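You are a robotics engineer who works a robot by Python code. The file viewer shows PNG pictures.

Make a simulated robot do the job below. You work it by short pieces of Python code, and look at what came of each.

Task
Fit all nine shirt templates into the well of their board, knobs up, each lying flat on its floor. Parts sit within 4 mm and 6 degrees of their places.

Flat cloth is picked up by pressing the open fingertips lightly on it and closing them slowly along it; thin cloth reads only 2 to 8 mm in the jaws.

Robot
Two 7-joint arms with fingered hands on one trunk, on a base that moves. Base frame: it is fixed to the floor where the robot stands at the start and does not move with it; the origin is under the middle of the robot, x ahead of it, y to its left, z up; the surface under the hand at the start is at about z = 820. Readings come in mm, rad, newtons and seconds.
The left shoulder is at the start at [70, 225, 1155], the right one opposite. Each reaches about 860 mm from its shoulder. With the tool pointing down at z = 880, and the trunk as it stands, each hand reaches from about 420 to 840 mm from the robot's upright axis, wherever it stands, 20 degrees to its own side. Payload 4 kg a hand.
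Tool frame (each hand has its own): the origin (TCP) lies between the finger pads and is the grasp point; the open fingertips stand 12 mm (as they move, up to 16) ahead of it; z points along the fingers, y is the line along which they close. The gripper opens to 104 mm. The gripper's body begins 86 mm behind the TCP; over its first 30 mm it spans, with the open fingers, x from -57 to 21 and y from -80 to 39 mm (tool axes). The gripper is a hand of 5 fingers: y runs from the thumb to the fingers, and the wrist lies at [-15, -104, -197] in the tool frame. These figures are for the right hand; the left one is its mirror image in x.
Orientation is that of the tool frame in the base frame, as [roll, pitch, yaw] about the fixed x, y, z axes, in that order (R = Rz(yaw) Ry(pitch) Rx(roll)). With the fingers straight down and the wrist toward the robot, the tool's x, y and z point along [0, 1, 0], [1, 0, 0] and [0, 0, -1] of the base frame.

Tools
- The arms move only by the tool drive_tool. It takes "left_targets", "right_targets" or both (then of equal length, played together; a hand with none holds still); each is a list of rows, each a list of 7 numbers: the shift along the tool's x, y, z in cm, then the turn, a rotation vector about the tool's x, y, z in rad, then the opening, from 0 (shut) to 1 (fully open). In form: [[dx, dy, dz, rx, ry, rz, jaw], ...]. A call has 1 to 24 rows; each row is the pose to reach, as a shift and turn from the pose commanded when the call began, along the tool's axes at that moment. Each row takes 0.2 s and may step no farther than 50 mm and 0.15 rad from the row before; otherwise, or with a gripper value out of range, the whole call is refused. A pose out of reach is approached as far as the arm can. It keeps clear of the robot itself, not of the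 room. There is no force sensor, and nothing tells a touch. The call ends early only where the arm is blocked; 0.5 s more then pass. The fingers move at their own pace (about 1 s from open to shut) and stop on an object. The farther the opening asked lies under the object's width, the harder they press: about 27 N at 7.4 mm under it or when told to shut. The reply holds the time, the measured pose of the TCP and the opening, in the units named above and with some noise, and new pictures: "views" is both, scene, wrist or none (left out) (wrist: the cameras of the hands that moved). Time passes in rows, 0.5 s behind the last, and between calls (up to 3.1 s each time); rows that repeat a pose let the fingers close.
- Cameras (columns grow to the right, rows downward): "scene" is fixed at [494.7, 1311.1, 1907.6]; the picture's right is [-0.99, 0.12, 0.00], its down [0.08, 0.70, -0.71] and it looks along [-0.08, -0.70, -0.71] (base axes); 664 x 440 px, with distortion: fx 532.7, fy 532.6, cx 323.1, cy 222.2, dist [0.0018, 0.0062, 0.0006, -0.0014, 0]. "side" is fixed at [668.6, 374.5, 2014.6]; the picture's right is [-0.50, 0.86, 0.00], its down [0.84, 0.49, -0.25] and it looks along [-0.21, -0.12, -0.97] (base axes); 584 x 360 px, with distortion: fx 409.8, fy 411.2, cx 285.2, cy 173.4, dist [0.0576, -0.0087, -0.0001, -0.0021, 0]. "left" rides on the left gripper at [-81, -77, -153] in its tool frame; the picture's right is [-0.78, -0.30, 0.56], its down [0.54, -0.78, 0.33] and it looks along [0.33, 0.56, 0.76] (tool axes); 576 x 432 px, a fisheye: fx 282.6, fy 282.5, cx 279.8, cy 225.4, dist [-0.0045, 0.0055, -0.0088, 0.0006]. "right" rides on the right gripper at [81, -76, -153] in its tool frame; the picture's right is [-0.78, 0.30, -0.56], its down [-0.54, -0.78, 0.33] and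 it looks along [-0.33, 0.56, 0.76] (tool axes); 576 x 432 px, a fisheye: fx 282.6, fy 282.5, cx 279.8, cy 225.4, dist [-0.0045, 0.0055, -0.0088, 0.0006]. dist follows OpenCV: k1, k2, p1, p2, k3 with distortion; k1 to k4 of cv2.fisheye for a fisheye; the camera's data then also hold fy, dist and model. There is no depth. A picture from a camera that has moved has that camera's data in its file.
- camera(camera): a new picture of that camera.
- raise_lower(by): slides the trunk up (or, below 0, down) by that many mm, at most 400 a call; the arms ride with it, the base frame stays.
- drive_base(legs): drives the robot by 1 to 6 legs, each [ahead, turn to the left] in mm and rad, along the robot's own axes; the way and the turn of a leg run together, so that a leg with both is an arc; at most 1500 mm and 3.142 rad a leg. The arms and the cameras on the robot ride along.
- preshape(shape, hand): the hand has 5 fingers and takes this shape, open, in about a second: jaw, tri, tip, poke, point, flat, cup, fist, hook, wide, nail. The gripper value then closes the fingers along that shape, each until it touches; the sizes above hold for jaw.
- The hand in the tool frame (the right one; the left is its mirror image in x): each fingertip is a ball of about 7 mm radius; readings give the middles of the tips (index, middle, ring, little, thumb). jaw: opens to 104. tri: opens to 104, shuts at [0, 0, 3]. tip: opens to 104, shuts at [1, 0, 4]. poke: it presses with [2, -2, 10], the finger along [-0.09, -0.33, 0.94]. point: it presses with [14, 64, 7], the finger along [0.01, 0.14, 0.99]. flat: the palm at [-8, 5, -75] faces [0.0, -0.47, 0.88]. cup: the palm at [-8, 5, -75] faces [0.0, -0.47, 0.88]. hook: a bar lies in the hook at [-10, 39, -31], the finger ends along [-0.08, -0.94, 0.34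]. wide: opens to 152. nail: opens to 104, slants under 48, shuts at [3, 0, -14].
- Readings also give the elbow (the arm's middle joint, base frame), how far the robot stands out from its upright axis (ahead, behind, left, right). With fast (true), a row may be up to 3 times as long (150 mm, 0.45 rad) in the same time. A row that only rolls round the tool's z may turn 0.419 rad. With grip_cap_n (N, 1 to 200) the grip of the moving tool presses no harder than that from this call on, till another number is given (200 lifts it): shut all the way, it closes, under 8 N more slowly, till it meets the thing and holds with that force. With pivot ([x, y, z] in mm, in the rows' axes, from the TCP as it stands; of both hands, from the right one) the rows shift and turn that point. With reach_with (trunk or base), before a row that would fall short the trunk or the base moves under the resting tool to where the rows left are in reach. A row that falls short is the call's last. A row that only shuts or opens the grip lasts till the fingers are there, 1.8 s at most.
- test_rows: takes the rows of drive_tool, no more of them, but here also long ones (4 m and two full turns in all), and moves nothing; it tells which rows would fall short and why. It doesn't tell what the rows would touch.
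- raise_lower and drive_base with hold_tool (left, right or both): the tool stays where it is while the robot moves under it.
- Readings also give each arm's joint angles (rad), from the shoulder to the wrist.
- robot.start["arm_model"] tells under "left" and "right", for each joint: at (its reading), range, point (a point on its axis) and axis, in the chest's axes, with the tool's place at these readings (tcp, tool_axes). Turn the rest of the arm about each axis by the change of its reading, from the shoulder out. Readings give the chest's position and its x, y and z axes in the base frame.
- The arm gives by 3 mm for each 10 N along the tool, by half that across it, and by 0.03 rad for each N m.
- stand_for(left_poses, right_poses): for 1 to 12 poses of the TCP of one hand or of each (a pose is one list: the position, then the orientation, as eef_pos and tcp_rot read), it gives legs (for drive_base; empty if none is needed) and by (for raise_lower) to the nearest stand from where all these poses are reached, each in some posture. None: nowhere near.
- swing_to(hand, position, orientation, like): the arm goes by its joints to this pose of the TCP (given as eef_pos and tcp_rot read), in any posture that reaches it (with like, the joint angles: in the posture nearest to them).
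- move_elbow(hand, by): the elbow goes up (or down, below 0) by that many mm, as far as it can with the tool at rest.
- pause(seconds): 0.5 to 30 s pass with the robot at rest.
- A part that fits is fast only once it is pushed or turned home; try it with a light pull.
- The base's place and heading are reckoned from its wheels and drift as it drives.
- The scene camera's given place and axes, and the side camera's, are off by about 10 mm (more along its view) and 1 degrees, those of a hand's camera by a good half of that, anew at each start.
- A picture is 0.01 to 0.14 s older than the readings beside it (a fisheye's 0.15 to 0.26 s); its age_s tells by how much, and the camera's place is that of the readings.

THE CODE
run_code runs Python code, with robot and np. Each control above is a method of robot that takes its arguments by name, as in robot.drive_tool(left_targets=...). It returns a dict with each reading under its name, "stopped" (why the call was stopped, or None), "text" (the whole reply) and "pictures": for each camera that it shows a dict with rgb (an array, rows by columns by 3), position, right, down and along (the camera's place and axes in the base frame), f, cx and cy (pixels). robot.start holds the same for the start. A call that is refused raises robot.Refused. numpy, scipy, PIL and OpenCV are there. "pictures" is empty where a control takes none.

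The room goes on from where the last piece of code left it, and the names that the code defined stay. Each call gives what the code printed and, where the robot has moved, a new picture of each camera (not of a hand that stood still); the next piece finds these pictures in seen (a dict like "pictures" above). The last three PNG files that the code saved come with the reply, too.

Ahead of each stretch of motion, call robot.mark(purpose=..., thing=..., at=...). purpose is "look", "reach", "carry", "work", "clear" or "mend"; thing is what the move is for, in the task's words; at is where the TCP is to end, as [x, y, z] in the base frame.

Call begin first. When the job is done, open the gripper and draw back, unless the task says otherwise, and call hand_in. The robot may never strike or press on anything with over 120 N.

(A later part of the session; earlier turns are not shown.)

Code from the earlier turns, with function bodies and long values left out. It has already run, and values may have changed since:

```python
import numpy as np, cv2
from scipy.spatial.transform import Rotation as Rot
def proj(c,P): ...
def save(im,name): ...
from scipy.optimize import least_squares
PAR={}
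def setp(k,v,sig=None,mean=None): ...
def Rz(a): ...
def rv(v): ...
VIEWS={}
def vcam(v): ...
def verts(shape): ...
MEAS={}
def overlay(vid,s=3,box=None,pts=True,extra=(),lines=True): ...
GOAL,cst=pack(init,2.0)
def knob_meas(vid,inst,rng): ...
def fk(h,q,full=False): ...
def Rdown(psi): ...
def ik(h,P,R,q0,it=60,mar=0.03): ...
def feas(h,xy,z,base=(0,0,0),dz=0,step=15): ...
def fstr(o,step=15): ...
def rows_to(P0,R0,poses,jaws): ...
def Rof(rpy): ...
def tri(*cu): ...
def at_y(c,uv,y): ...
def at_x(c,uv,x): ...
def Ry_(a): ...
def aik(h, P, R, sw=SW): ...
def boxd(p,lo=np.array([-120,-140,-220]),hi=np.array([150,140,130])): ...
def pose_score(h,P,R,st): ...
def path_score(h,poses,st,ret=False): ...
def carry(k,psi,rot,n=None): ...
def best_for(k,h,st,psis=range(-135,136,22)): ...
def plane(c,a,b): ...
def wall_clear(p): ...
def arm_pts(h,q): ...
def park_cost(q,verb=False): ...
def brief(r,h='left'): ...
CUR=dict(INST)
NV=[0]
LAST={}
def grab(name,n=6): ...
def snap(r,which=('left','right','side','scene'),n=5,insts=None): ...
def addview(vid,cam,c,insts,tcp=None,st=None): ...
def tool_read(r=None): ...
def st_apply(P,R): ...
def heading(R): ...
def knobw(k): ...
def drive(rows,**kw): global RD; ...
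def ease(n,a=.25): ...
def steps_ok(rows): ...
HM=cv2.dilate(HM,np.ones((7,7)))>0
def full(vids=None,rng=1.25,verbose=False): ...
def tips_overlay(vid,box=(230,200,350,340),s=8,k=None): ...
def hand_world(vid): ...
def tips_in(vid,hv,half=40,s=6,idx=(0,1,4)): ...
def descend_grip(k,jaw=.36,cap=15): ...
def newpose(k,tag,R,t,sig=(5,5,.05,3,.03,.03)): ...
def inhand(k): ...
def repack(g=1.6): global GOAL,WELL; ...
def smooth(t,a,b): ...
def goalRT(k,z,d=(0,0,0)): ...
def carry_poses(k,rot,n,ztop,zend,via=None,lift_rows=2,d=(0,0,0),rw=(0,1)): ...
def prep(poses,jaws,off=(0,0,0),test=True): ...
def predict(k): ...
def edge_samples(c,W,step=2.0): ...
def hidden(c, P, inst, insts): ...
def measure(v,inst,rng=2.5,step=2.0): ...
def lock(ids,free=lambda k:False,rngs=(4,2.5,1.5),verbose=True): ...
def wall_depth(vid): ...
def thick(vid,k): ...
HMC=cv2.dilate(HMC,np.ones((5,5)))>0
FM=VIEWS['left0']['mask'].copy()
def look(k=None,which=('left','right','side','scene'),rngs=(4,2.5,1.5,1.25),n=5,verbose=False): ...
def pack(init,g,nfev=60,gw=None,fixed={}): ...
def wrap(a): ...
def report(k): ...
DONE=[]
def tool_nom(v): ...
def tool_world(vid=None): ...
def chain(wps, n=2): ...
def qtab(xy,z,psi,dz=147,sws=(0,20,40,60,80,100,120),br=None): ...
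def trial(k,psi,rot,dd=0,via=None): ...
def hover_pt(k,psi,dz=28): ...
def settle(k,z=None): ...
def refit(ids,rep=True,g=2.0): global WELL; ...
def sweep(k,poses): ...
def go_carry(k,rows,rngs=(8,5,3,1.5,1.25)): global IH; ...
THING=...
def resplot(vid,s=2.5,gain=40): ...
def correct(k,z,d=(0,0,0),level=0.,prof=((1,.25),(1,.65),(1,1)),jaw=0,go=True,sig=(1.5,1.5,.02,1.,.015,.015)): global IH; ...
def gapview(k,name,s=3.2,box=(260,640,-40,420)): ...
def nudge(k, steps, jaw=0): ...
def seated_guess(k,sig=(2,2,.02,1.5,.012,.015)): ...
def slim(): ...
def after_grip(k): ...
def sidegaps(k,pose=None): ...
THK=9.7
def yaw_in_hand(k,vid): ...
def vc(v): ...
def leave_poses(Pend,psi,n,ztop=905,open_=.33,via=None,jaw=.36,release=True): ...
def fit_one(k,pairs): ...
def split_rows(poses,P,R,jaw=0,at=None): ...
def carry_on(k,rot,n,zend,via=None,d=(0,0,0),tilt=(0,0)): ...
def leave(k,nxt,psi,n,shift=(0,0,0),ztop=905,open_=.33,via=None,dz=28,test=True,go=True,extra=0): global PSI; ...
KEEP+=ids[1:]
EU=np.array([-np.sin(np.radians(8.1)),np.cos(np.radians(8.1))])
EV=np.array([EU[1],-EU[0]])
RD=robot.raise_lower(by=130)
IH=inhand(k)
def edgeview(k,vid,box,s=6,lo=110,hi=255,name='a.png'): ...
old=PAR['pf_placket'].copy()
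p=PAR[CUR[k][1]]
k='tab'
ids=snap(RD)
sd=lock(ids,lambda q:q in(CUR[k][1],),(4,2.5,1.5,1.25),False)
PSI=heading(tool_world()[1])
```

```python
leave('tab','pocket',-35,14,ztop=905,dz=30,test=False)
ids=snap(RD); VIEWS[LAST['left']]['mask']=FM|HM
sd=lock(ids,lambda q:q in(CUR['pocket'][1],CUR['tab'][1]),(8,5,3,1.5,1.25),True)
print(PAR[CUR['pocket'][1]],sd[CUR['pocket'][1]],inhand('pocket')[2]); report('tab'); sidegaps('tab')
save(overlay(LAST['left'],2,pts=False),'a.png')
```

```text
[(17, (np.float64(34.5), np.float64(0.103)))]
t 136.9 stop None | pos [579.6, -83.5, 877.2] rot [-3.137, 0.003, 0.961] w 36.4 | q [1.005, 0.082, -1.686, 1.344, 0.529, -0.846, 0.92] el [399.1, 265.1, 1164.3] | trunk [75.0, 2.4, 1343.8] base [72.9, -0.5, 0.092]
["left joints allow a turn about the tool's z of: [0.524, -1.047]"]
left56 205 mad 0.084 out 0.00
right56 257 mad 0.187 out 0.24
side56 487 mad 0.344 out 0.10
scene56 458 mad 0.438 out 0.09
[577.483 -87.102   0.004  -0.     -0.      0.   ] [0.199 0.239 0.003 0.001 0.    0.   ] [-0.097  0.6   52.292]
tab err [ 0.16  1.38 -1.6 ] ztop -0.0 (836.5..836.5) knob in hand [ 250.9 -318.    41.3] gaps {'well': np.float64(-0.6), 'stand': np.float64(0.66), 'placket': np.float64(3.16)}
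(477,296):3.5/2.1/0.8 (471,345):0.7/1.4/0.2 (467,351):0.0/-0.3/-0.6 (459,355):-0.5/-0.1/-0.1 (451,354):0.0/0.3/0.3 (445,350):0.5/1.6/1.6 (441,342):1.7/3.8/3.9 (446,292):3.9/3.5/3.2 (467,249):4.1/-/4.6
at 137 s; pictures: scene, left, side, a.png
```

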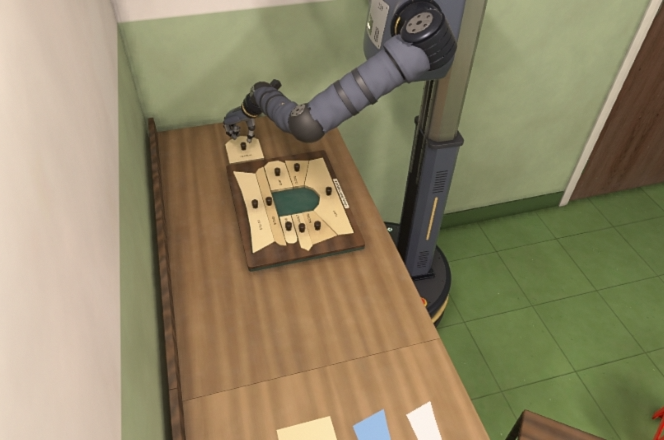

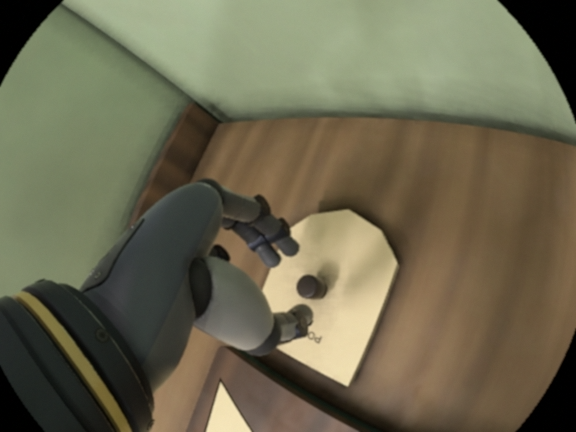

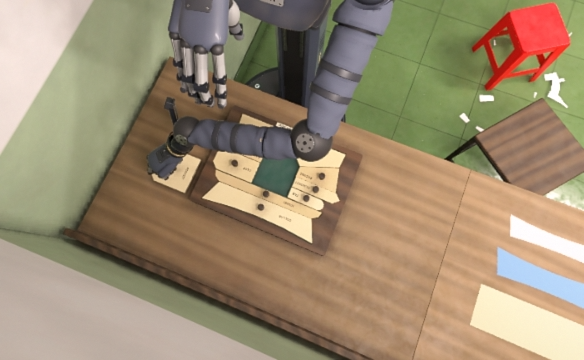

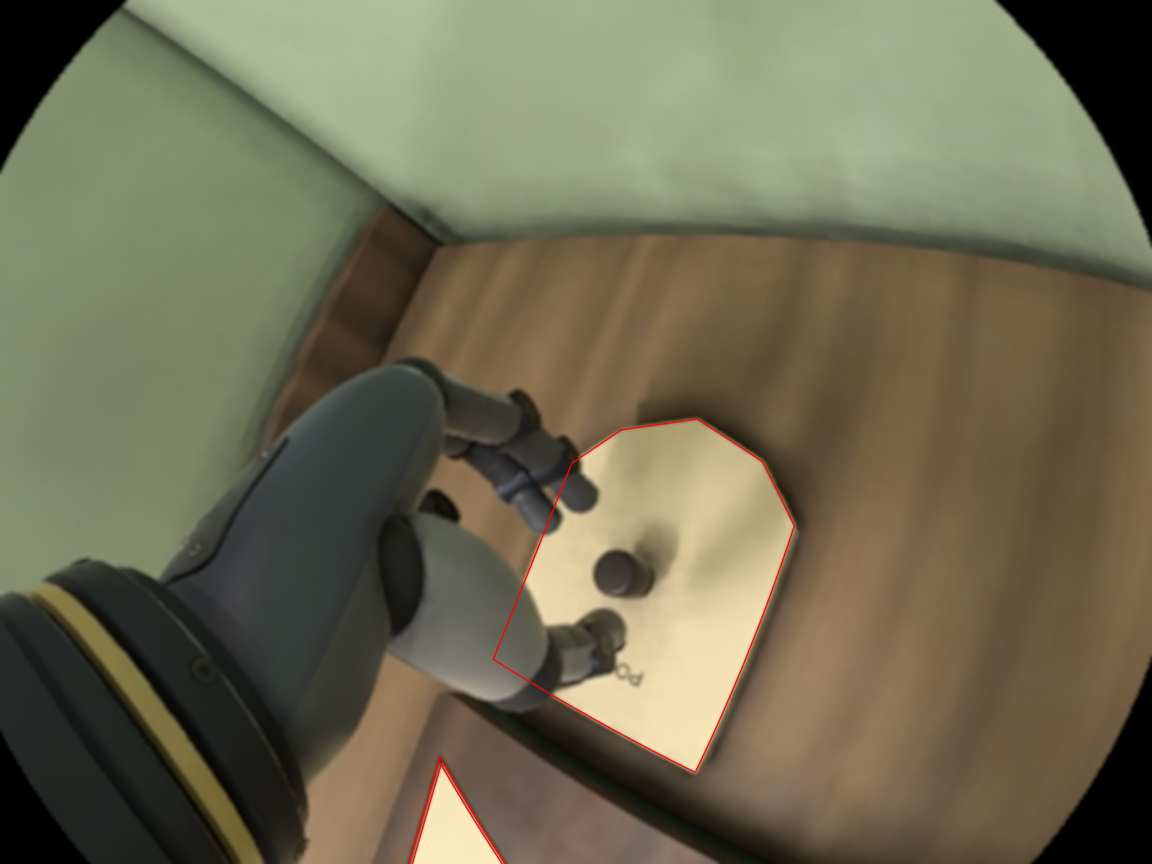

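```python
import time; t0=time.time()
for kk in [kk for kk in MEAS if kk[0] in('left43','left52','left53','left54')]: MEAS.pop(kk)
KEEP+=['side46','scene46','right46','side47','scene47','right47','side56','scene56']
v0=verts('pocket').copy(); G0={k:GOAL[k].copy() for k in GOAL}
slim(); refit(ids); print(time.time()-t0)
print((verts('pocket')-v0).round(2).tolist(), {k:(GOAL[k]-G0[k]).round(3).tolist() for k in GOAL})
fit_one('pocket',[('left56',CUR['pocket'])]); print(inhand('pocket')[2])
sidegaps('pocket',GOAL['pocket'])
for k in DONE: report(k)
```

```text
yoke-well 1.32; pocket-well 55.68; pocket-yoke 1.89; pocket-stand 1.94; pocket-tab 1.86; collar-well 1.38; collar-stand 2.39; stand-well 1.14; stand-tab 2.02; cuff-well 1.16; cuff-pocket 1.87; cuff-stand 2.23; cuff-facR 2.00; placket-well 1.37; placket-pocket 1.95; placket-tab 1.99; tab-well 1.33; facL-well 1.57; facL-yoke 1.98; facL-pocket 1.96; facL-placket 1.96; facR-well 1.58; facR-yoke 1.99; facR-pocket 2.29
zt,zr,zw [824.394] [836.42] [836.492] [0.248] cam [-4.122 -2.089 -1.334 -0.001  0.    -0.007]
18.84428644180298
[[0.02, -0.01], [-0.02, 0.06], [0.29, -0.06], [-0.08, 0.07], [-0.09, 0.04], [-0.11, 0.02], [-0.01, -0.12]] {'yoke': [0.106, -0.054, -0.001], 'pocket': [0.153, -0.001, 0.001], 'collar': [0.038, -0.112, -0.0], 'stand': [0.075, -0.023, -0.0], 'cuff': [0.011, 0.028, 0.0], 'placket': [0.225, 0.061, 0.002], 'tab': [0.31, -0.068, 0.003], 'facL': [0.113, -0.038, 0.0], 'facR': [0.023, -0.039, -0.0]}
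pocket knob [0.077 0.192]
[ 0.034  0.564 52.106]
(434,241):2.8/3.4/2.7 (375,222):1.7/1.9/2.1 (363,193):1.7/1.8/1.9 (368,159):1.8/2.0/2.3 (388,134):2.0/2.2/2.4 (450,133):2.5/3.4/3.4 (492,194):2.4/2.3/2.3
facL err [ 0.89  0.86 -0.94] ztop 0.0 (836.5..836.5) knob in hand [ 209.7 -386.8   41.5] gaps {'well': np.float64(0.53), 'yoke': np.float64(1.4), 'placket': np.float64(-0.28)}
stand err [ 0.54 -1.32  0.07] ztop 0.0 (836.5..836.5) knob in hand [ 190.8 -218.1   40.6] gaps {'well': np.float64(-0.33), 'collar': np.float64(0.58), 'cuff': np.float64(2.85), 'tab': np.float64(0.75)}
collar err [-1.21  0.29  0.19] ztop -0.0 (836.5..836.5) knob in hand [ 219.1 -189.1   40.4] gaps {'well': np.float64(0.18), 'stand': np.float64(0.58)}
yoke err [ 0.22  0.81 -0.35] ztop -0.0 (836.5..836.5) knob in hand [  70.  -348.9   41.8] gaps {'well': np.float64(0.36), 'facL': np.float64(1.4), 'facR': np.float64(1.59)}
facR err [-0.74 -0.29 -0.67] ztop -0.0 (836.5..836.5) knob in hand [  21.3 -212.6   41.2] gaps {'well': np.float64(0.75), 'yoke': np.float64(1.59), 'cuff': np.float64(1.78)}
cuff err [-0.03 -1.55 -0.03] ztop 0.0 (836.5..836.5) knob in hand [  68.2 -170.9   40.8] gaps {'well': np.float64(-0.37), 'stand': np.float64(2.85), 'facR': np.float64(1.78)}
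placket err [-1.14  1.35 -1.15] ztop -0.0 (836.5..836.5) knob in hand [ 237.  -353.1   41.3] gaps {'well': np.float64(0.21), 'facL': np.float64(-0.28), 'tab': np.float64(2.9)}
tab err [ 0.03  1.25 -1.78] ztop -0.0 (836.5..836.5) knob in hand [ 250.6 -317.5   41. ] gaps {'well': np.float64(-0.65), 'stand': np.float64(0.75), 'placket': np.float64(2.9)}
at 137 s; pictures: none, as the robot has not moved
```

```python
k='pocket'; GRIP=np.array([.2,.5,20.6])
robot.mark(purpose='reach',thing=THING[k],at=hover_pt(k,-35,0).round().tolist())
descend_grip(k,jaw=.33,cap=18)
ids=after_grip(k); print(yaw_in_hand(k,LAST['left']))
save(overlay(LAST['left'],3,box=(180,170,440,420),pts=False),'a.png')
```

```text
descend [-0.232 -0.053 31.51 ] [-0.006  0.003  0.   ]
t 139.7 stop None | pos [579.0, -84.9, 843.2] rot [3.138, 0.0, 0.96] w 11.9 | q [0.956, 0.052, -1.714, 1.239, 0.476, -0.763, 0.93] el [395.4, 256.2, 1149.4] | trunk [73.8, 2.5, 1344.9] base [72.9, -0.5, 0.092]
["left joints allow a turn about the tool's z of: [0.349, -1.047]"]
pocket pose [576.821 -87.535  -0.002 824.26   -0.001   0.   ] sd [0.203 0.238 0.002 0.241 0.003 0.003] n {'left57': 195, 'right57': 19, 'side57': 39, 'scene57': 38}
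vp [ 0.09   0.417 -0.17   0.    -0.    -0.001]
[577.411 -86.772   0.004   0.     -0.     -0.   ] [-2.056 -0.751 18.024] [[-9.0, 12.7, 3.5], [8.4, 8.1, 3.5], [-0.4, -15.5, 2.6]]
(np.float64(55.05), array([0.003, 0.001]))
at 140 s; pictures: scene, left, side, a.png
```

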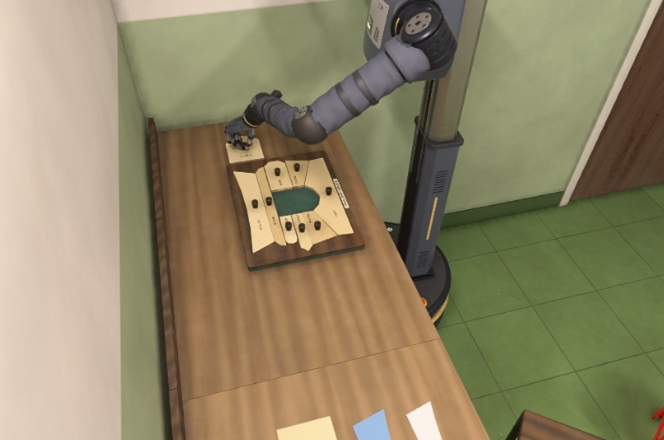

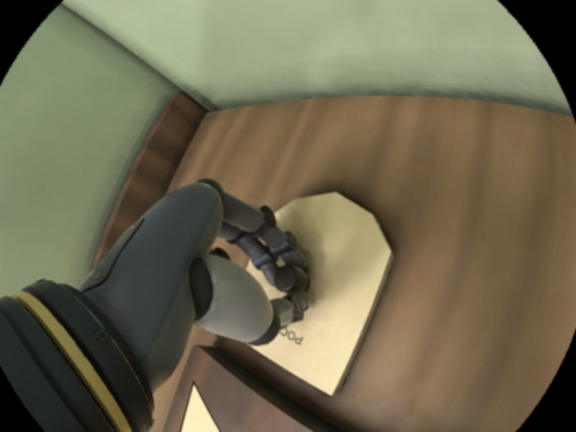

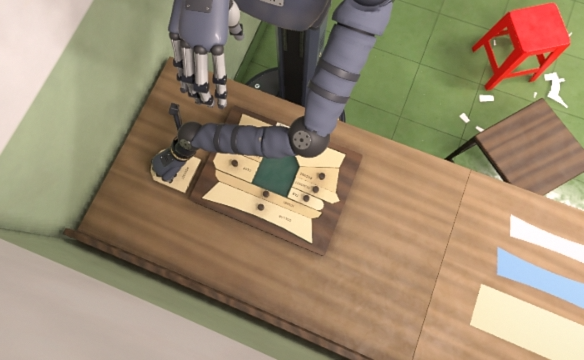

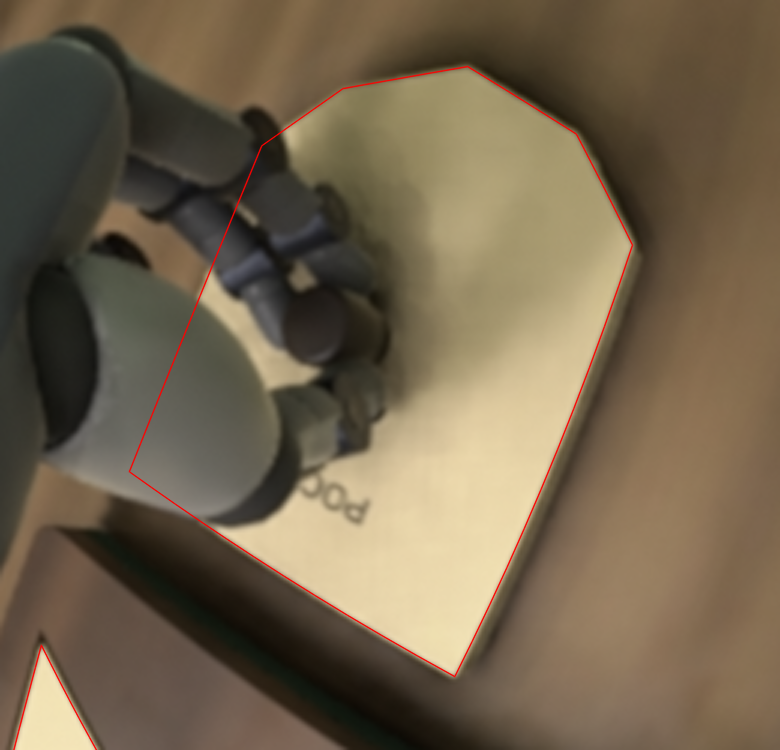

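```python
k='pocket'
ps=carry_poses(k,-90,17,882,853,lift_rows=2)
print(sweep(k,ps)); rows=prep(ps,0); print(heading(ps[-1][1]),[p[0].round(0).tolist() for p in ps])
```

```text
{'yoke': (17.9, 16), 'cuff': (14.3, 14), 'facR': (14.9, 9), 'collar': (38.5, 14), 'stand': (2.0, 15)}
17 (np.float64(26.0), np.float64(0.115))
every row is in reach
-124.97253832019888 [[579.0, -86.0, 857.0], [579.0, -86.0, 883.0], [574.0, -78.0, 897.0], [564.0, -60.0, 900.0], [554.0, -40.0, 900.0], [543.0, -20.0, 900.0], [532.0, -1.0, 900.0], [522.0, 19.0, 900.0], [511.0, 39.0, 900.0], [500.0, 58.0, 900.0], [490.0, 78.0, 900.0], [479.0, 98.0, 900.0], [468.0, 117.0, 900.0], [458.0, 137.0, 900.0], [447.0, 157.0, 896.0], [437.0, 175.0, 884.0], [433.0, 183.0, 871.0]]
at 140 s; pictures: scene, side
```

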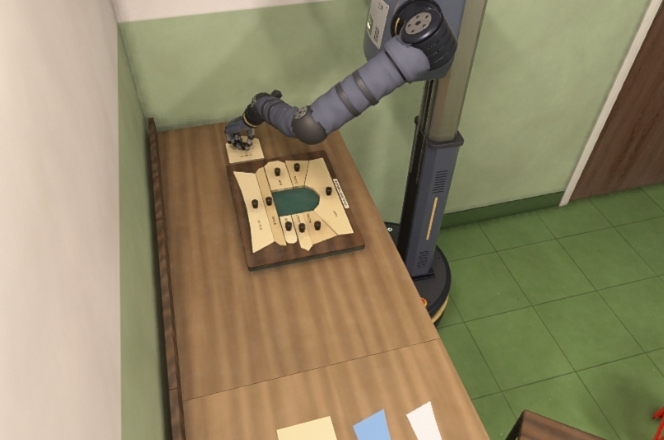

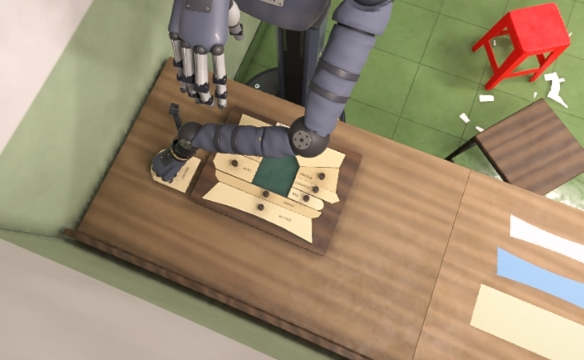

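```python
k='pocket'
ps0=carry_poses(k,-90,17,882,853,lift_rows=2,via=(455,40),rw=(0,.95),d=np.r_[-.8*EV,0])
zt=ps0[8][0][2]; zE=ps0[-1][0][2]; ps=[]
for i,(P,R) in enumerate(ps0+[ps0[-1]]):
    f={17:1,16:.6,15:.22,14:.04}.get(i,0); ps.append((np.r_[P[:2],P[2] if i<8 else zt+(zE-zt)*f],R))
print(sweep(k,ps)); rows=prep(ps,0); print(heading(ps[-1][1]),[p[0].round(0).tolist() for p in ps[-6:]])
```

```text
{'yoke': (17.1, 16), 'cuff': (14.9, 5), 'facR': (14.6, 14), 'stand': (6.8, 16)}
18 (np.float64(26.0), np.float64(0.121))
every row is in reach
-124.97253832019888 [[449.0, 114.0, 900.0], [443.0, 135.0, 900.0], [438.0, 155.0, 899.0], [434.0, 174.0, 894.0], [432.0, 183.0, 883.0], [432.0, 183.0, 871.0]]
at 140 s; pictures: scene, side
```

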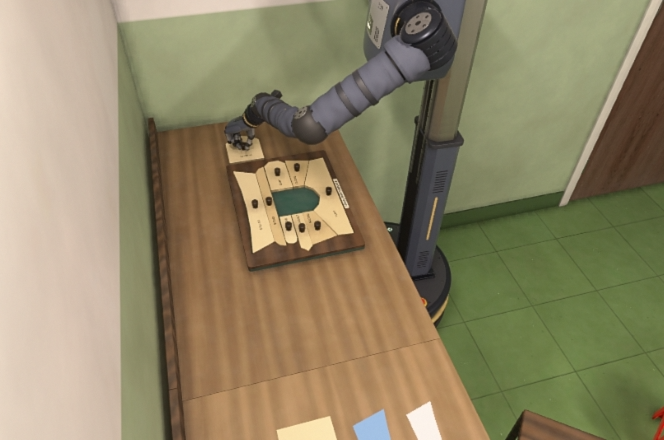

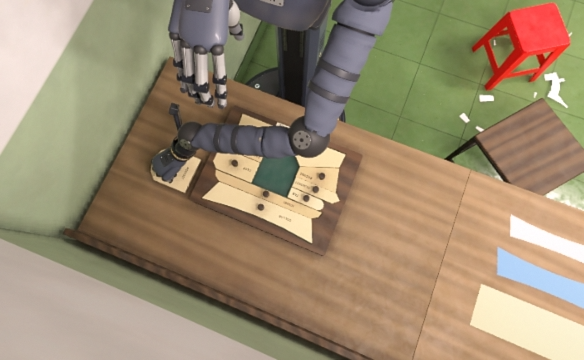

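```python
k='pocket'
ids=go_carry(k,rows); PSI=-125; sidegaps(k); print(yaw_in_hand(k,LAST['left']),tool_world()[0],np.array(RD['left_fingertips'])[[0,1,4]].tolist())
edgeview(k,LAST['left'],(180,170,440,420),s=4,lo=40)
```

```text
t 143.8 stop None | pos [431.4, 185.5, 871.4] rot [-3.141, -0.003, -0.612] w 10.0 | q [1.22, 0.728, -1.97, 1.623, 2.021, -0.895, -1.709] el [344.7, 456.8, 1248.8] | trunk [74.1, 2.2, 1345.2] base [72.9, -0.5, 0.092]
["left joints allow a turn about the tool's z of: [2.618, -0.698]"]
left58 1221 mad 0.466 out 0.34
right58 460 mad 0.634 out 0.24
side58 433 mad 0.441 out 0.08
scene58 343 mad 0.482 out 0.14
pocket pose [428.592 186.121  -1.667 852.954   0.004  -0.01 ] sd [0.706 0.647 0.01  1.783 0.028 0.027] n {'left58': 171, 'right58': 46, 'side58': 29, 'scene58': 45}
vp [-0.01   0.279 -0.161 -0.002 -0.002 -0.002]
pocket err [-2.84  1.12 -5.47] ztop 853.0 (852.2..853.8) knob in hand [-1.6 -0.7 18.4] gaps {'well': np.float64(53.39), 'facL': np.float64(-2.29), 'stand': np.float64(0.03), 'yoke': np.float64(-3.07), 'facR': np.float64(4.42), 'cuff': np.float64(-0.68), 'placket': np.float64(1.56), 'tab': np.float64(4.73)}
(437,242):3.0/3.1/-2.0 (376,229):-1.7/-1.2/-2.4 (361,200):-2.1/-1.5/-3.0 (363,166):-2.5/0.8/-0.7 (381,139):-0.4/2.3/1.2 (442,132):3.0/4.1/-0.4 (490,189):2.6/5.3/0.3
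(np.float64(60.44), array([0.001, 0.009])) [429.635 184.629 871.371] [[-9.0, 12.7, 3.5], [9.3, 6.8, 3.2], [1.4, -13.9, 1.7]]
at 144 s; pictures: scene, left, side, a.png
```

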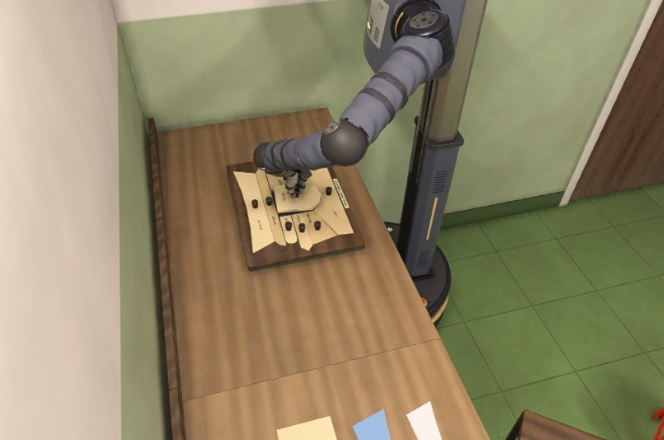

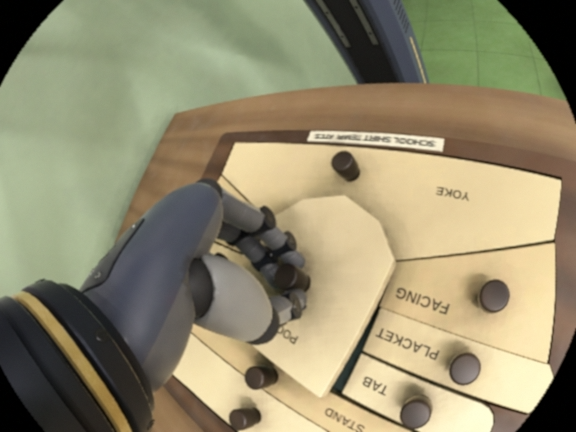

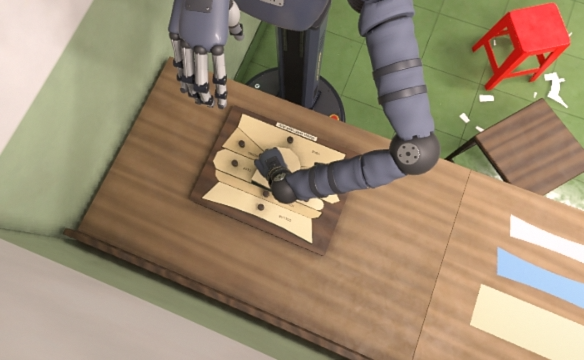

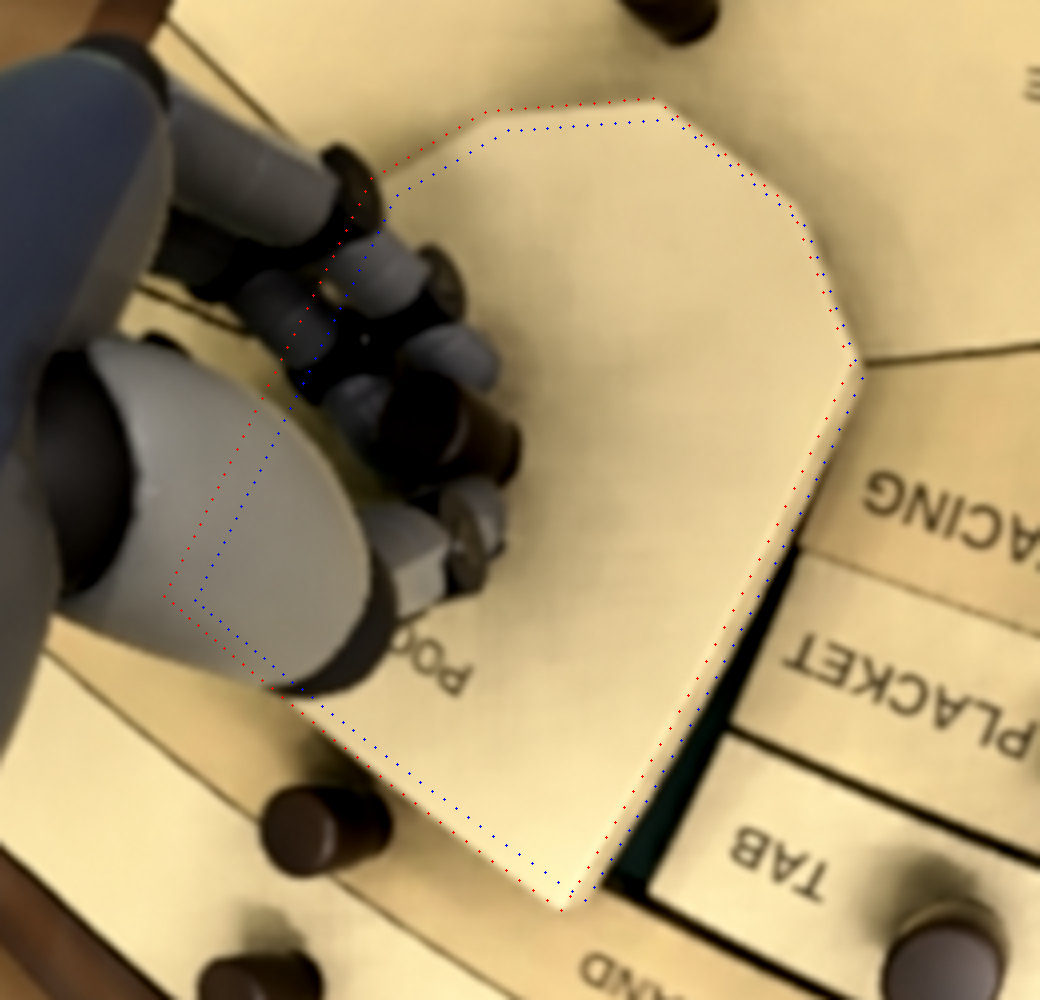

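```python
k='pocket'
sd=lock(ids,lambda q:q in(CUR[k][1],CUR['tab'][1]),(2.5,1.5,1.25),True)
report(k); sidegaps(k); report('tab')
save(overlay(LAST['left'],3,box=(150,110,576,432),pts=True),'a.png')
```

```text
left58 1226 mad 0.365 out 0.29
right58 461 mad 0.661 out 0.24
side58 434 mad 0.421 out 0.08
scene58 343 mad 0.484 out 0.13
pocket err [-2.89  1.17 -5.47] ztop 852.9 (852.2..853.7) knob in hand [-1.6 -0.7 18.4] gaps {'well': np.float64(53.35), 'facL': np.float64(-2.35), 'stand': np.float64(0.07), 'yoke': np.float64(-3.13), 'facR': np.float64(4.47), 'cuff': np.float64(-0.63), 'placket': np.float64(1.51), 'tab': np.float64(4.65)}
(437,242):3.1/3.1/-2.1 (376,229):-1.8/-1.3/-2.5 (361,200):-2.1/-1.5/-3.0 (363,166):-2.5/0.8/-0.7 (381,139):-0.4/2.3/1.2 (442,132):3.0/4.2/-0.3 (490,189):2.7/5.3/0.4
tab err [-0.52  1.25 -1.52] ztop -0.0 (836.5..836.5) knob in hand [ -41.8 -113.1   34.5] gaps {'well': np.float64(-0.19), 'stand': np.float64(1.47), 'placket': np.float64(2.6)}
at 144 s; pictures: a.png
```

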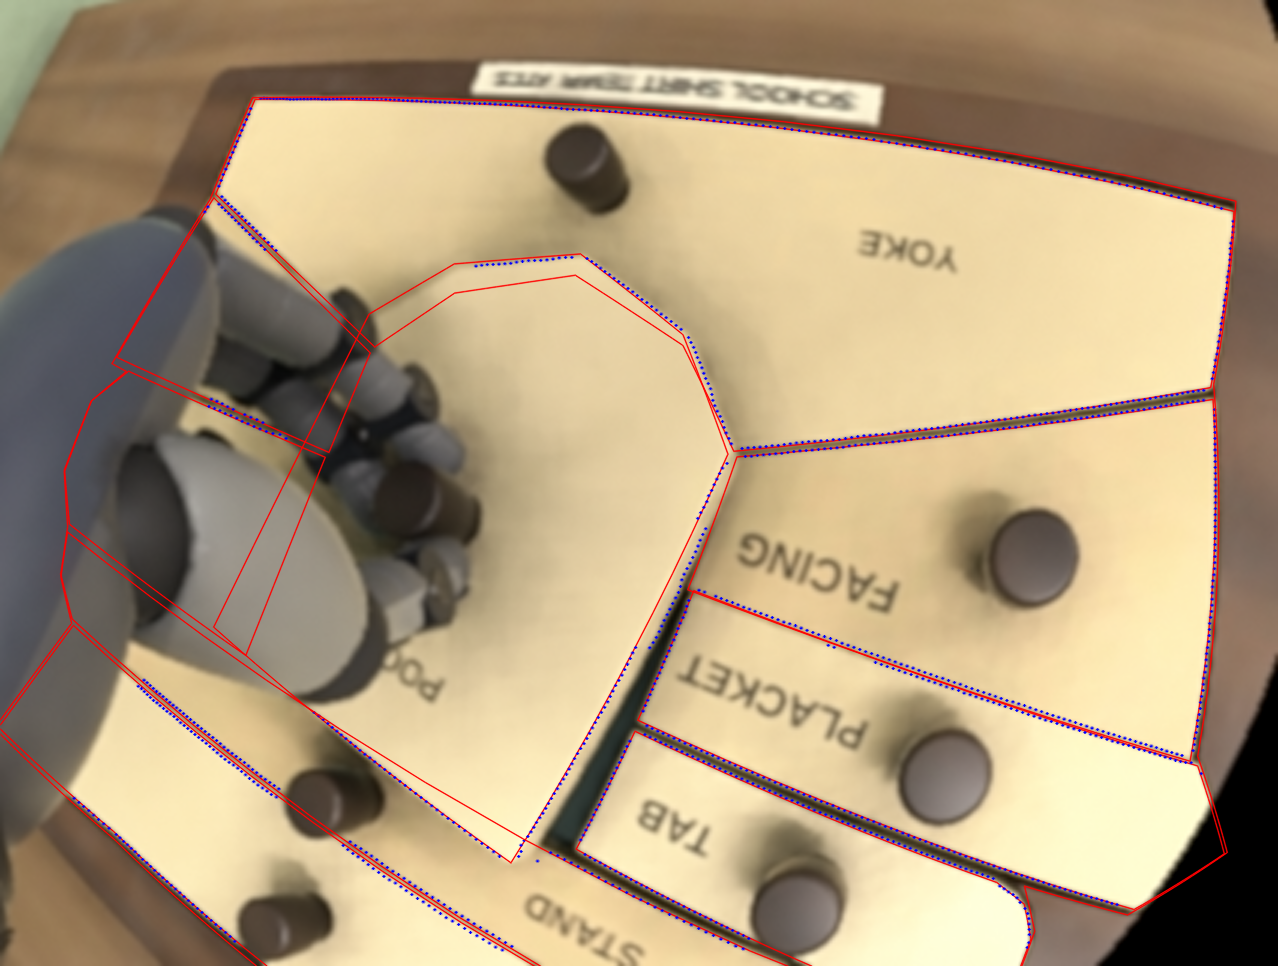

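```python
k='pocket'
correct(k,848.6,d=np.r_[.1*EV,0],level=.4,prof=((.45,.2),(.85,.65),(1,1)))
ids=look(k,verbose=True); report(k); sidegaps(k); print(yaw_in_hand(k,LAST['left']),tool_world()[0],np.array(RD['left_fingertips'])[[0,1,4]].tolist())
edgeview(k,LAST['left'],(180,170,440,420),s=4,lo=40)
```

```text
correct [ 2.989 -1.158 -4.323] deg [-0.094  0.218  5.473]
t 144.9 stop None | pos [435.5, 184.1, 867.2] rot [3.137, -0.002, -0.511] w 10.0 | q [1.22, 0.74, -1.984, 1.625, 2.042, -0.827, -1.658] el [342.4, 463.5, 1248.7] | trunk [73.8, 2.8, 1344.7] base [72.9, -0.5, 0.092]
["left joints allow a turn about the tool's z of: [2.793, -0.698]"]
left59 1214 mad 0.375 out 0.30
right59 464 mad 0.798 out 0.30
side59 426 mad 0.477 out 0.08
scene59 329 mad 0.503 out 0.16
pocket pose [430.645 184.259  -1.574 848.807   0.006  -0.007] sd [0.338 0.406 0.007 0.958 0.015 0.014] n {'left59': 158, 'right59': 44, 'side59': 31, 'scene59': 45}
vp [ 1.019 -0.127 -0.061  0.002 -0.001 -0.   ]
pocket err [-0.79 -0.74 -0.15] ztop 848.8 (848.1..849.6) knob in hand [-2.9  0.1 18. ] gaps {'well': np.float64(54.8), 'facL': np.float64(2.97), 'stand': np.float64(3.08), 'yoke': np.float64(0.86), 'facR': np.float64(1.9), 'cuff': np.float64(2.63), 'placket': np.float64(3.85), 'tab': np.float64(3.65)}
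(434,240):3.7/4.1/3.3 (375,222):1.6/1.8/1.5 (362,192):1.1/1.1/1.2 (367,158):0.9/1.0/1.2 (387,133):1.0/1.2/1.3 (449,132):1.9/2.8/2.6 (491,193):3.4/3.2/3.1
(np.float64(60.81), array([0.001, 0.011])) [433.365 182.875 866.86 ] [[-9.0, 12.7, 3.5], [9.3, 6.8, 3.2], [1.4, -13.9, 1.7]]
at 145 s; pictures: scene, left, side, a.png
```

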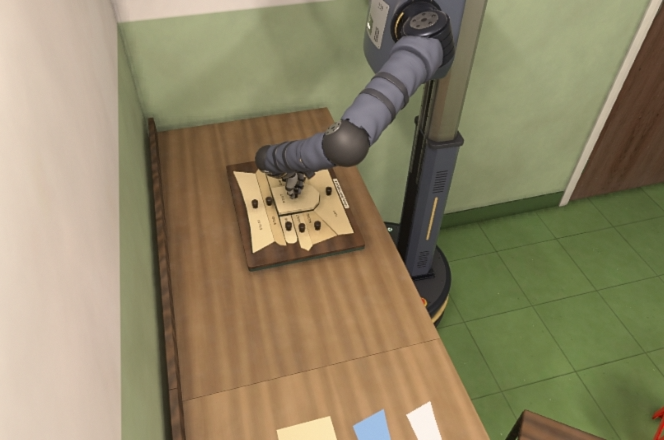

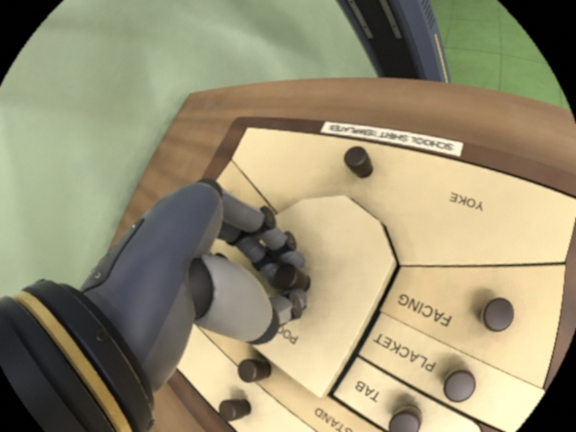

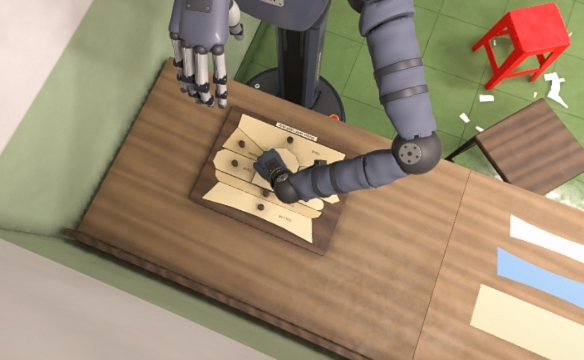

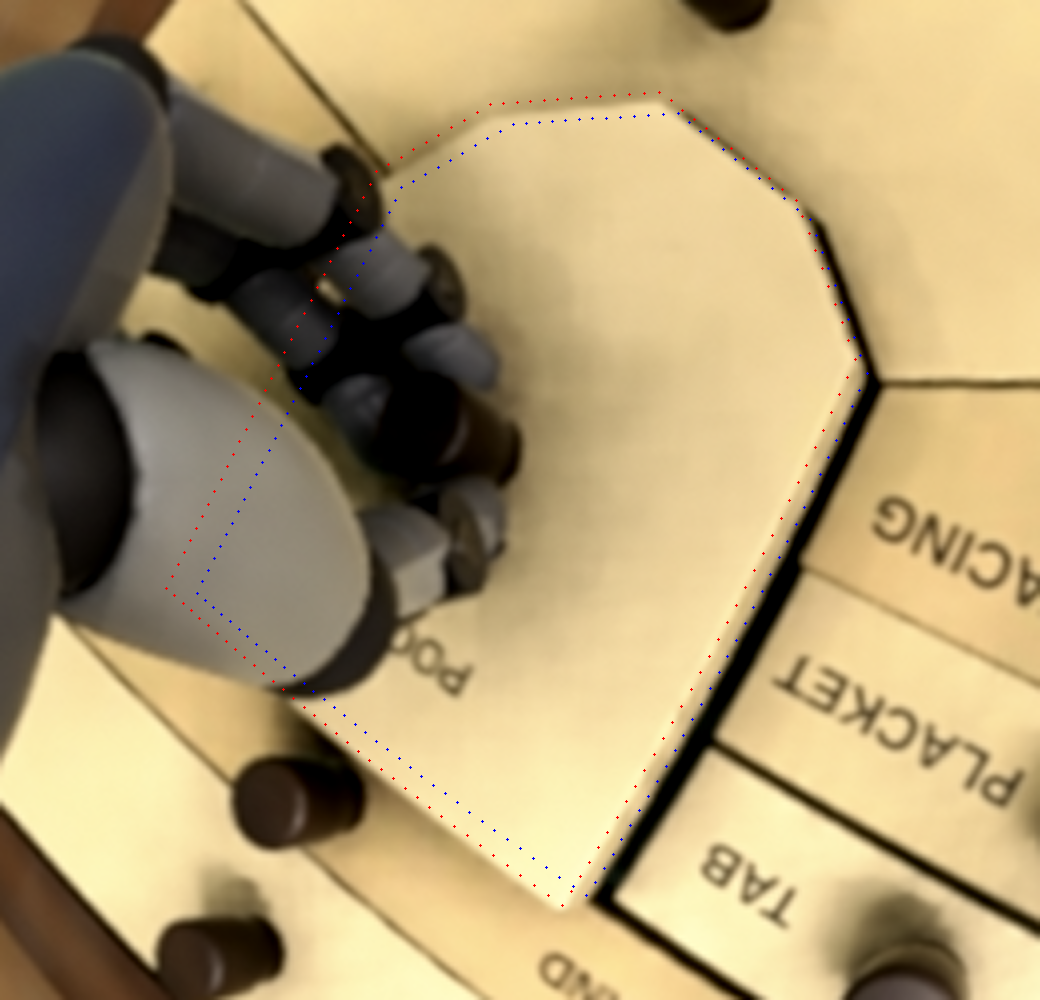

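```python
k='pocket'
P,R=tool_world(); key=CUR[k][1]
Rn,tn=R@IH[0],P+R@IH[1]; th=np.arctan2(Rn[1,0]-Rn[0,1],Rn[0,0]+Rn[1,1]); w=Rot.from_matrix(Rn@Rz(-th)).as_rotvec()
setp(key,[tn[0],tn[1],th,tn[2],w[0],w[1]],(1.5,1.5,.02,.5,.01,.01))
sd=lock([LAST['left']],lambda q:q==key,(2.5,1.5,1.25),True); print(sd[key],PAR[key],PAR['vp_'+LAST['left']])
report(k); sidegaps(k)
edgeview(k,LAST['left'],(180,170,440,420),s=4,lo=40)
save(overlay(LAST['left'],3,box=(150,110,576,432),pts=False),'b.png')
```

```text
left59 1220 mad 0.386 out 0.30
[0.416 0.273 0.007 0.495 0.01  0.01 ] [430.703 184.167  -1.574 848.509   0.006  -0.008] [ 1.018 -0.127 -0.061  0.002 -0.001 -0.   ]
pocket err [-0.73 -0.83 -0.13] ztop 848.5 (847.8..849.3) knob in hand [-2.8  0.1 18.3] gaps {'well': np.float64(54.84), 'facL': np.float64(3.07), 'stand': np.float64(3.06), 'yoke': np.float64(0.87), 'facR': np.float64(1.79), 'cuff': np.float64(2.55), 'placket': np.float64(3.94), 'tab': np.float64(3.73)}
(434,240):3.8/4.2/3.4 (375,222):1.7/1.9/1.5 (362,192):1.2/1.2/1.3 (367,158):0.9/1.0/1.2 (387,133):1.0/1.1/1.3 (449,132):1.8/2.7/2.6 (491,193):3.3/3.2/3.1
at 145 s; pictures: a.png, b.png
```

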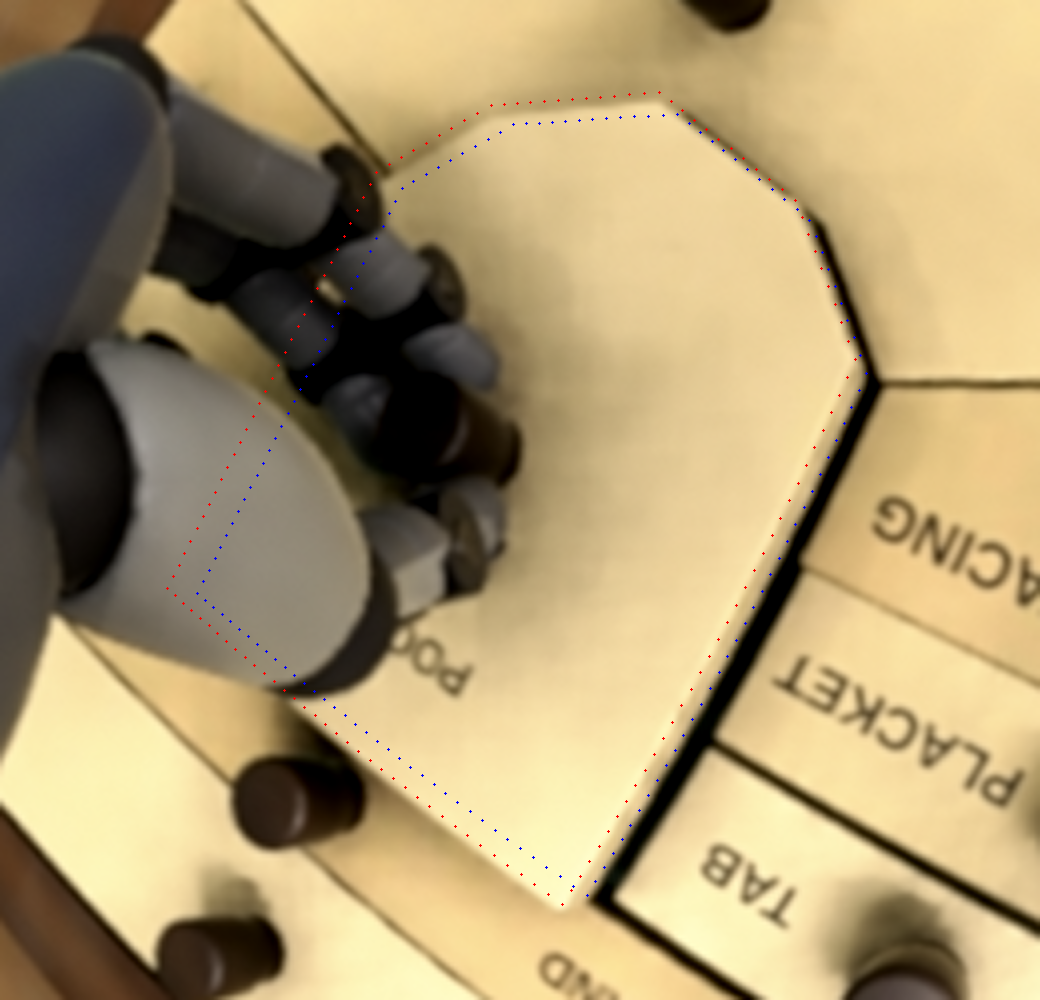

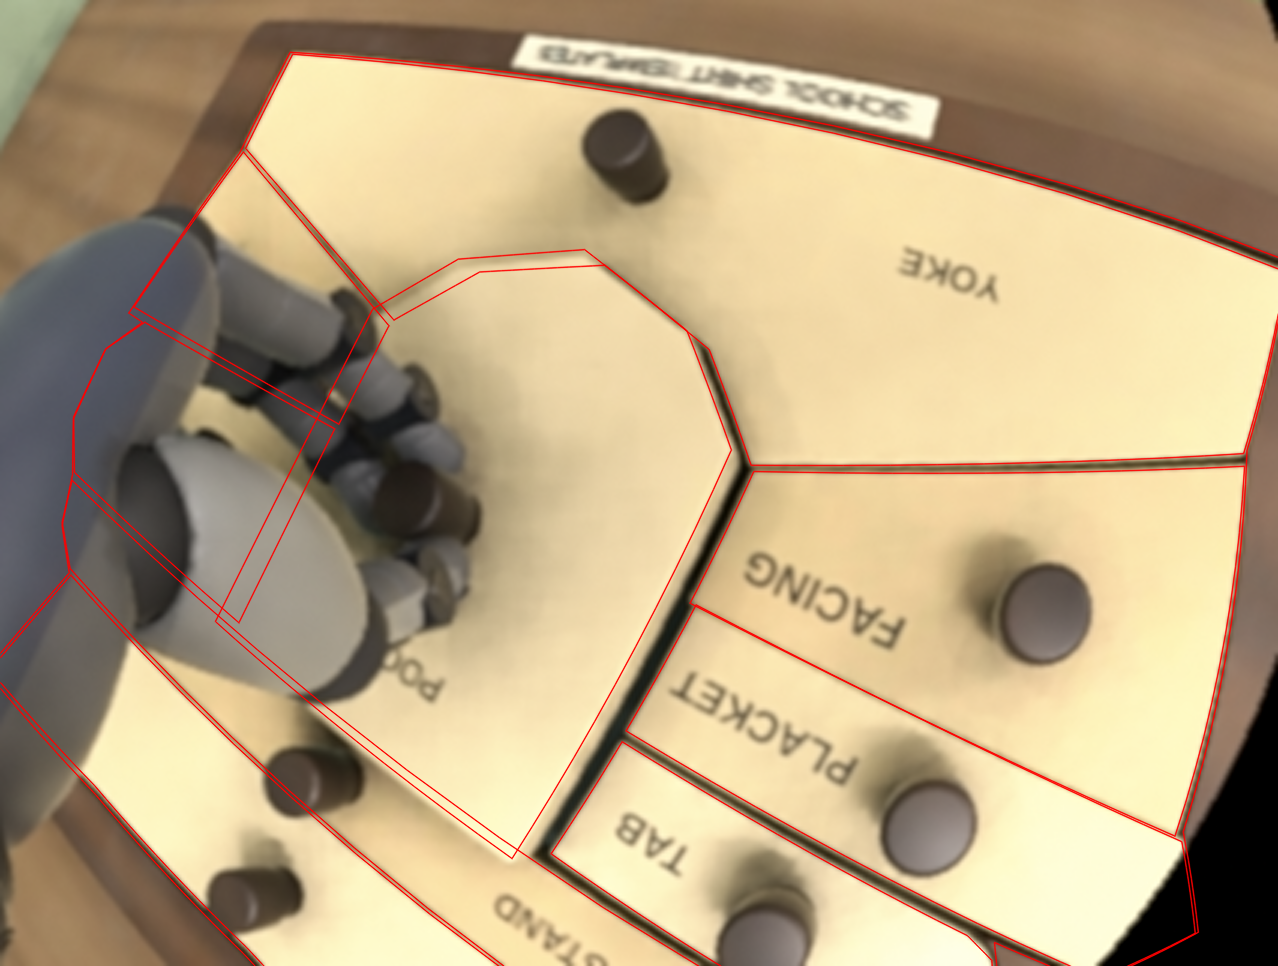

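```python
from scipy.ndimage import map_coordinates,gaussian_filter1d
k='pocket'; key=CUR[k][1]; v=VIEWS[LAST['left']]; cam=vcam(v); g=np.array(v['img'],float).mean(2)
x0=np.r_[tn[0],tn[1],th,tn[2],w[0],w[1]]; PAR[key][:]=x0; print(x0); sidegaps(k)
V=verts(k)
def pr(x,Pl): 
    Rr=rv([x[4],x[5],0])@Rz(x[2]); return proj(cam,Pl@Rr.T+[x[0],x[1],x[3]])
# (edge index, from, to, height of the silhouette edge)
for i in range(len(V)):
    a,b=V[i],V[(i+1)%len(V)]; out=[]
    for s in (.15,.35,.5,.65,.85):
        p=a+(b-a)*s; e=(b-a)/np.linalg.norm(b-a); n=np.array([e[1],-e[0]]); n*=np.sign(n@p)
        q=pr(x0,np.array([[*p,0],[*(p+e),0],[*(p+n),0],[*p,-THK]])); t=q[1]-q[0]; t/=np.linalg.norm(t); m=np.array([t[1],-t[0]]); m*=np.sign(m@(q[2]-q[0]))
        ss=np.arange(-5,6.01,.25); pf=np.mean([map_coordinates(g,(q[0]+t*j+ss[:,None]*m)[:,::-1].T,order=3) for j in(-2,-1,0,1,2)],0); dg=np.gradient(pf)*4
        j=dg.argmin(); out.append('%.1f(%.0f|b%.1f)'%(ss[j],dg[j],(q[3]-q[0])@m))
    print(i,pr(x0,np.array([[*(a+b)/2,0]]))[0].round(0),'px/mm %.2f'%((q[2]-q[0])@m),out)
```

```text
[432.117 184.261  -1.568 848.472   0.005  -0.006]
(435,240):3.5/4.2/3.7 (376,221):2.7/2.9/2.8 (363,192):2.5/2.6/2.7 (369,158):2.1/2.3/2.3 (389,133):1.8/2.0/2.1 (451,132):1.5/2.7/2.8 (493,193):1.6/1.8/2.0
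0 [357. 333.] px/mm 1.49 ['4.8(-66|b4.0)', '4.8(-65|b4.0)', '5.0(-64|b4.1)', '4.8(-63|b4.1)', '5.0(-64|b4.1)']
1 [385. 240.] px/mm 1.46 ['3.2(-64|b1.6)', '3.2(-62|b1.6)', '3.2(-66|b1.6)', '3.2(-61|b1.6)', '2.8(-53|b1.6)']
2 [359. 207.] px/mm 1.34 ['0.8(-45|b-1.5)', '0.8(-48|b-1.4)', '0.8(-51|b-1.4)', '0.5(-50|b-1.4)', '0.2(-30|b-1.4)']
3 [321. 196.] px/mm 1.11 ['-0.8(-25|b-5.6)', '-1.0(-26|b-5.5)', '-1.2(-18|b-5.4)', '-1.2(-21|b-5.4)', '-1.5(-15|b-5.3)']
4 [286. 206.] px/mm 0.94 ['-2.0(-16|b-6.9)', '-2.0(-13|b-6.9)', '-2.0(-13|b-6.8)', '-2.0(-13|b-6.8)', '-2.0(-27|b-6.7)']
5 [246. 268.] px/mm 0.85 ['-1.8(-17|b-7.5)', '3.5(-5|b-7.5)', '3.2(1|b-7.5)', '-2.2(-1|b-7.4)', '6.0(-0|b-7.4)']
6 [263. 355.] px/mm 1.31 ['1.0(-2|b-4.4)', '-3.2(-16|b-4.6)', '0.2(-69|b-4.8)', '0.0(-39|b-5.0)', '0.2(-30|b-5.3)']
at 145 s; pictures: none, as the robot has not moved
```

```python
def edge_fit(k,vid,x0,use,sig=(3,3,.05,.6,.01,.01)):
    v=VIEWS[vid]; cam=vcam(v); g=np.array(v['img'],float).mean(2); V=verts(k); M=[]
    def pr(x,Pl): return proj(cam,Pl@(rv([x[4],x[5],0])@Rz(x[2])).T+[x[0],x[1],x[3]])
    for i,(s0,s1) in use.items():
        a,b=V[i],V[(i+1)%len(V)]
        for s in np.linspace(s0,s1,6):
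            p=a+(b-a)*s; e=(b-a)/np.linalg.norm(b-a); n=np.array([e[1],-e[0]]); n*=np.sign(n@p)
            q=pr(x0,np.array([[*p,0],[*(p+e),0],[*(p+n),0],[*p,-THK]])); t=q[1]-q[0]; t/=np.linalg.norm(t); m=np.array([t[1],-t[0]]); m*=np.sign(m@(q[2]-q[0]))
            ss=np.arange(-5,7.01,.1); pf=np.mean([map_coordinates(g,(q[0]+t*j+ss[:,None]*m)[:,::-1].T,order=3) for j in(-2,-1,0,1,2)],0); j=np.gradient(gaussian_filter1d(pf,3)).argmin()
            M.append((i,np.r_[p,-THK if (q[3]-q[0])@m>0 else 0],m,q[0]+ss[j]*m))
    Pl=np.array([m[1] for m in M]); N=np.array([m[2] for m in M]); Q=np.array([m[3] for m in M]); I=np.array([m[0] for m in M])
    f=lambda x:np.r_[(((Q-pr(x[:6],Pl))*N).sum(1)-x[6])/.4,(x[:6]-x0)/sig,x[6]/.3]
    s=least_squares(f,np.r_[x0,0],loss='soft_l1'); r=f(s.x)[:len(M)]*.4; print(s.x,{i:round(r[I==i].mean(),2) for i in use}); return s.x[:6]
USE={0:(.1,.9),1:(.15,.8),2:(.15,.8),3:(.15,.85),4:(.15,.85),6:(.5,.93)}
x=edge_fit('pocket',LAST['left'],x0,USE); PAR[key][:]=x; report(k); sidegaps(k)
edgeview(k,LAST['left'],(180,170,440,420),s=4,lo=40)
```

```text
[431.461 185.059  -1.565 848.412   0.029  -0.029  -0.094] {0: np.float64(-0.12), 1: np.float64(0.22), 2: np.float64(-0.09), 3: np.float64(-0.05), 4: np.float64(0.0), 6: np.float64(0.03)}
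pocket err [0.03 0.06 0.38] ztop 848.4 (845.6..851.8) knob in hand [-2.6 -1.  18.4] gaps {'well': np.float64(55.72), 'facL': np.float64(2.36), 'stand': np.float64(1.96), 'yoke': np.float64(1.61), 'facR': np.float64(2.23), 'cuff': np.float64(3.46), 'placket': np.float64(2.94), 'tab': np.float64(2.42)}
(434,241):2.5/3.3/2.9 (375,222):1.7/1.9/2.0 (363,192):1.6/1.8/2.1 (368,158):1.8/2.1/2.4 (388,134):2.0/2.3/2.5 (450,133):2.3/3.6/3.9 (492,194):2.0/2.3/2.6
at 145 s; pictures: a.png
```

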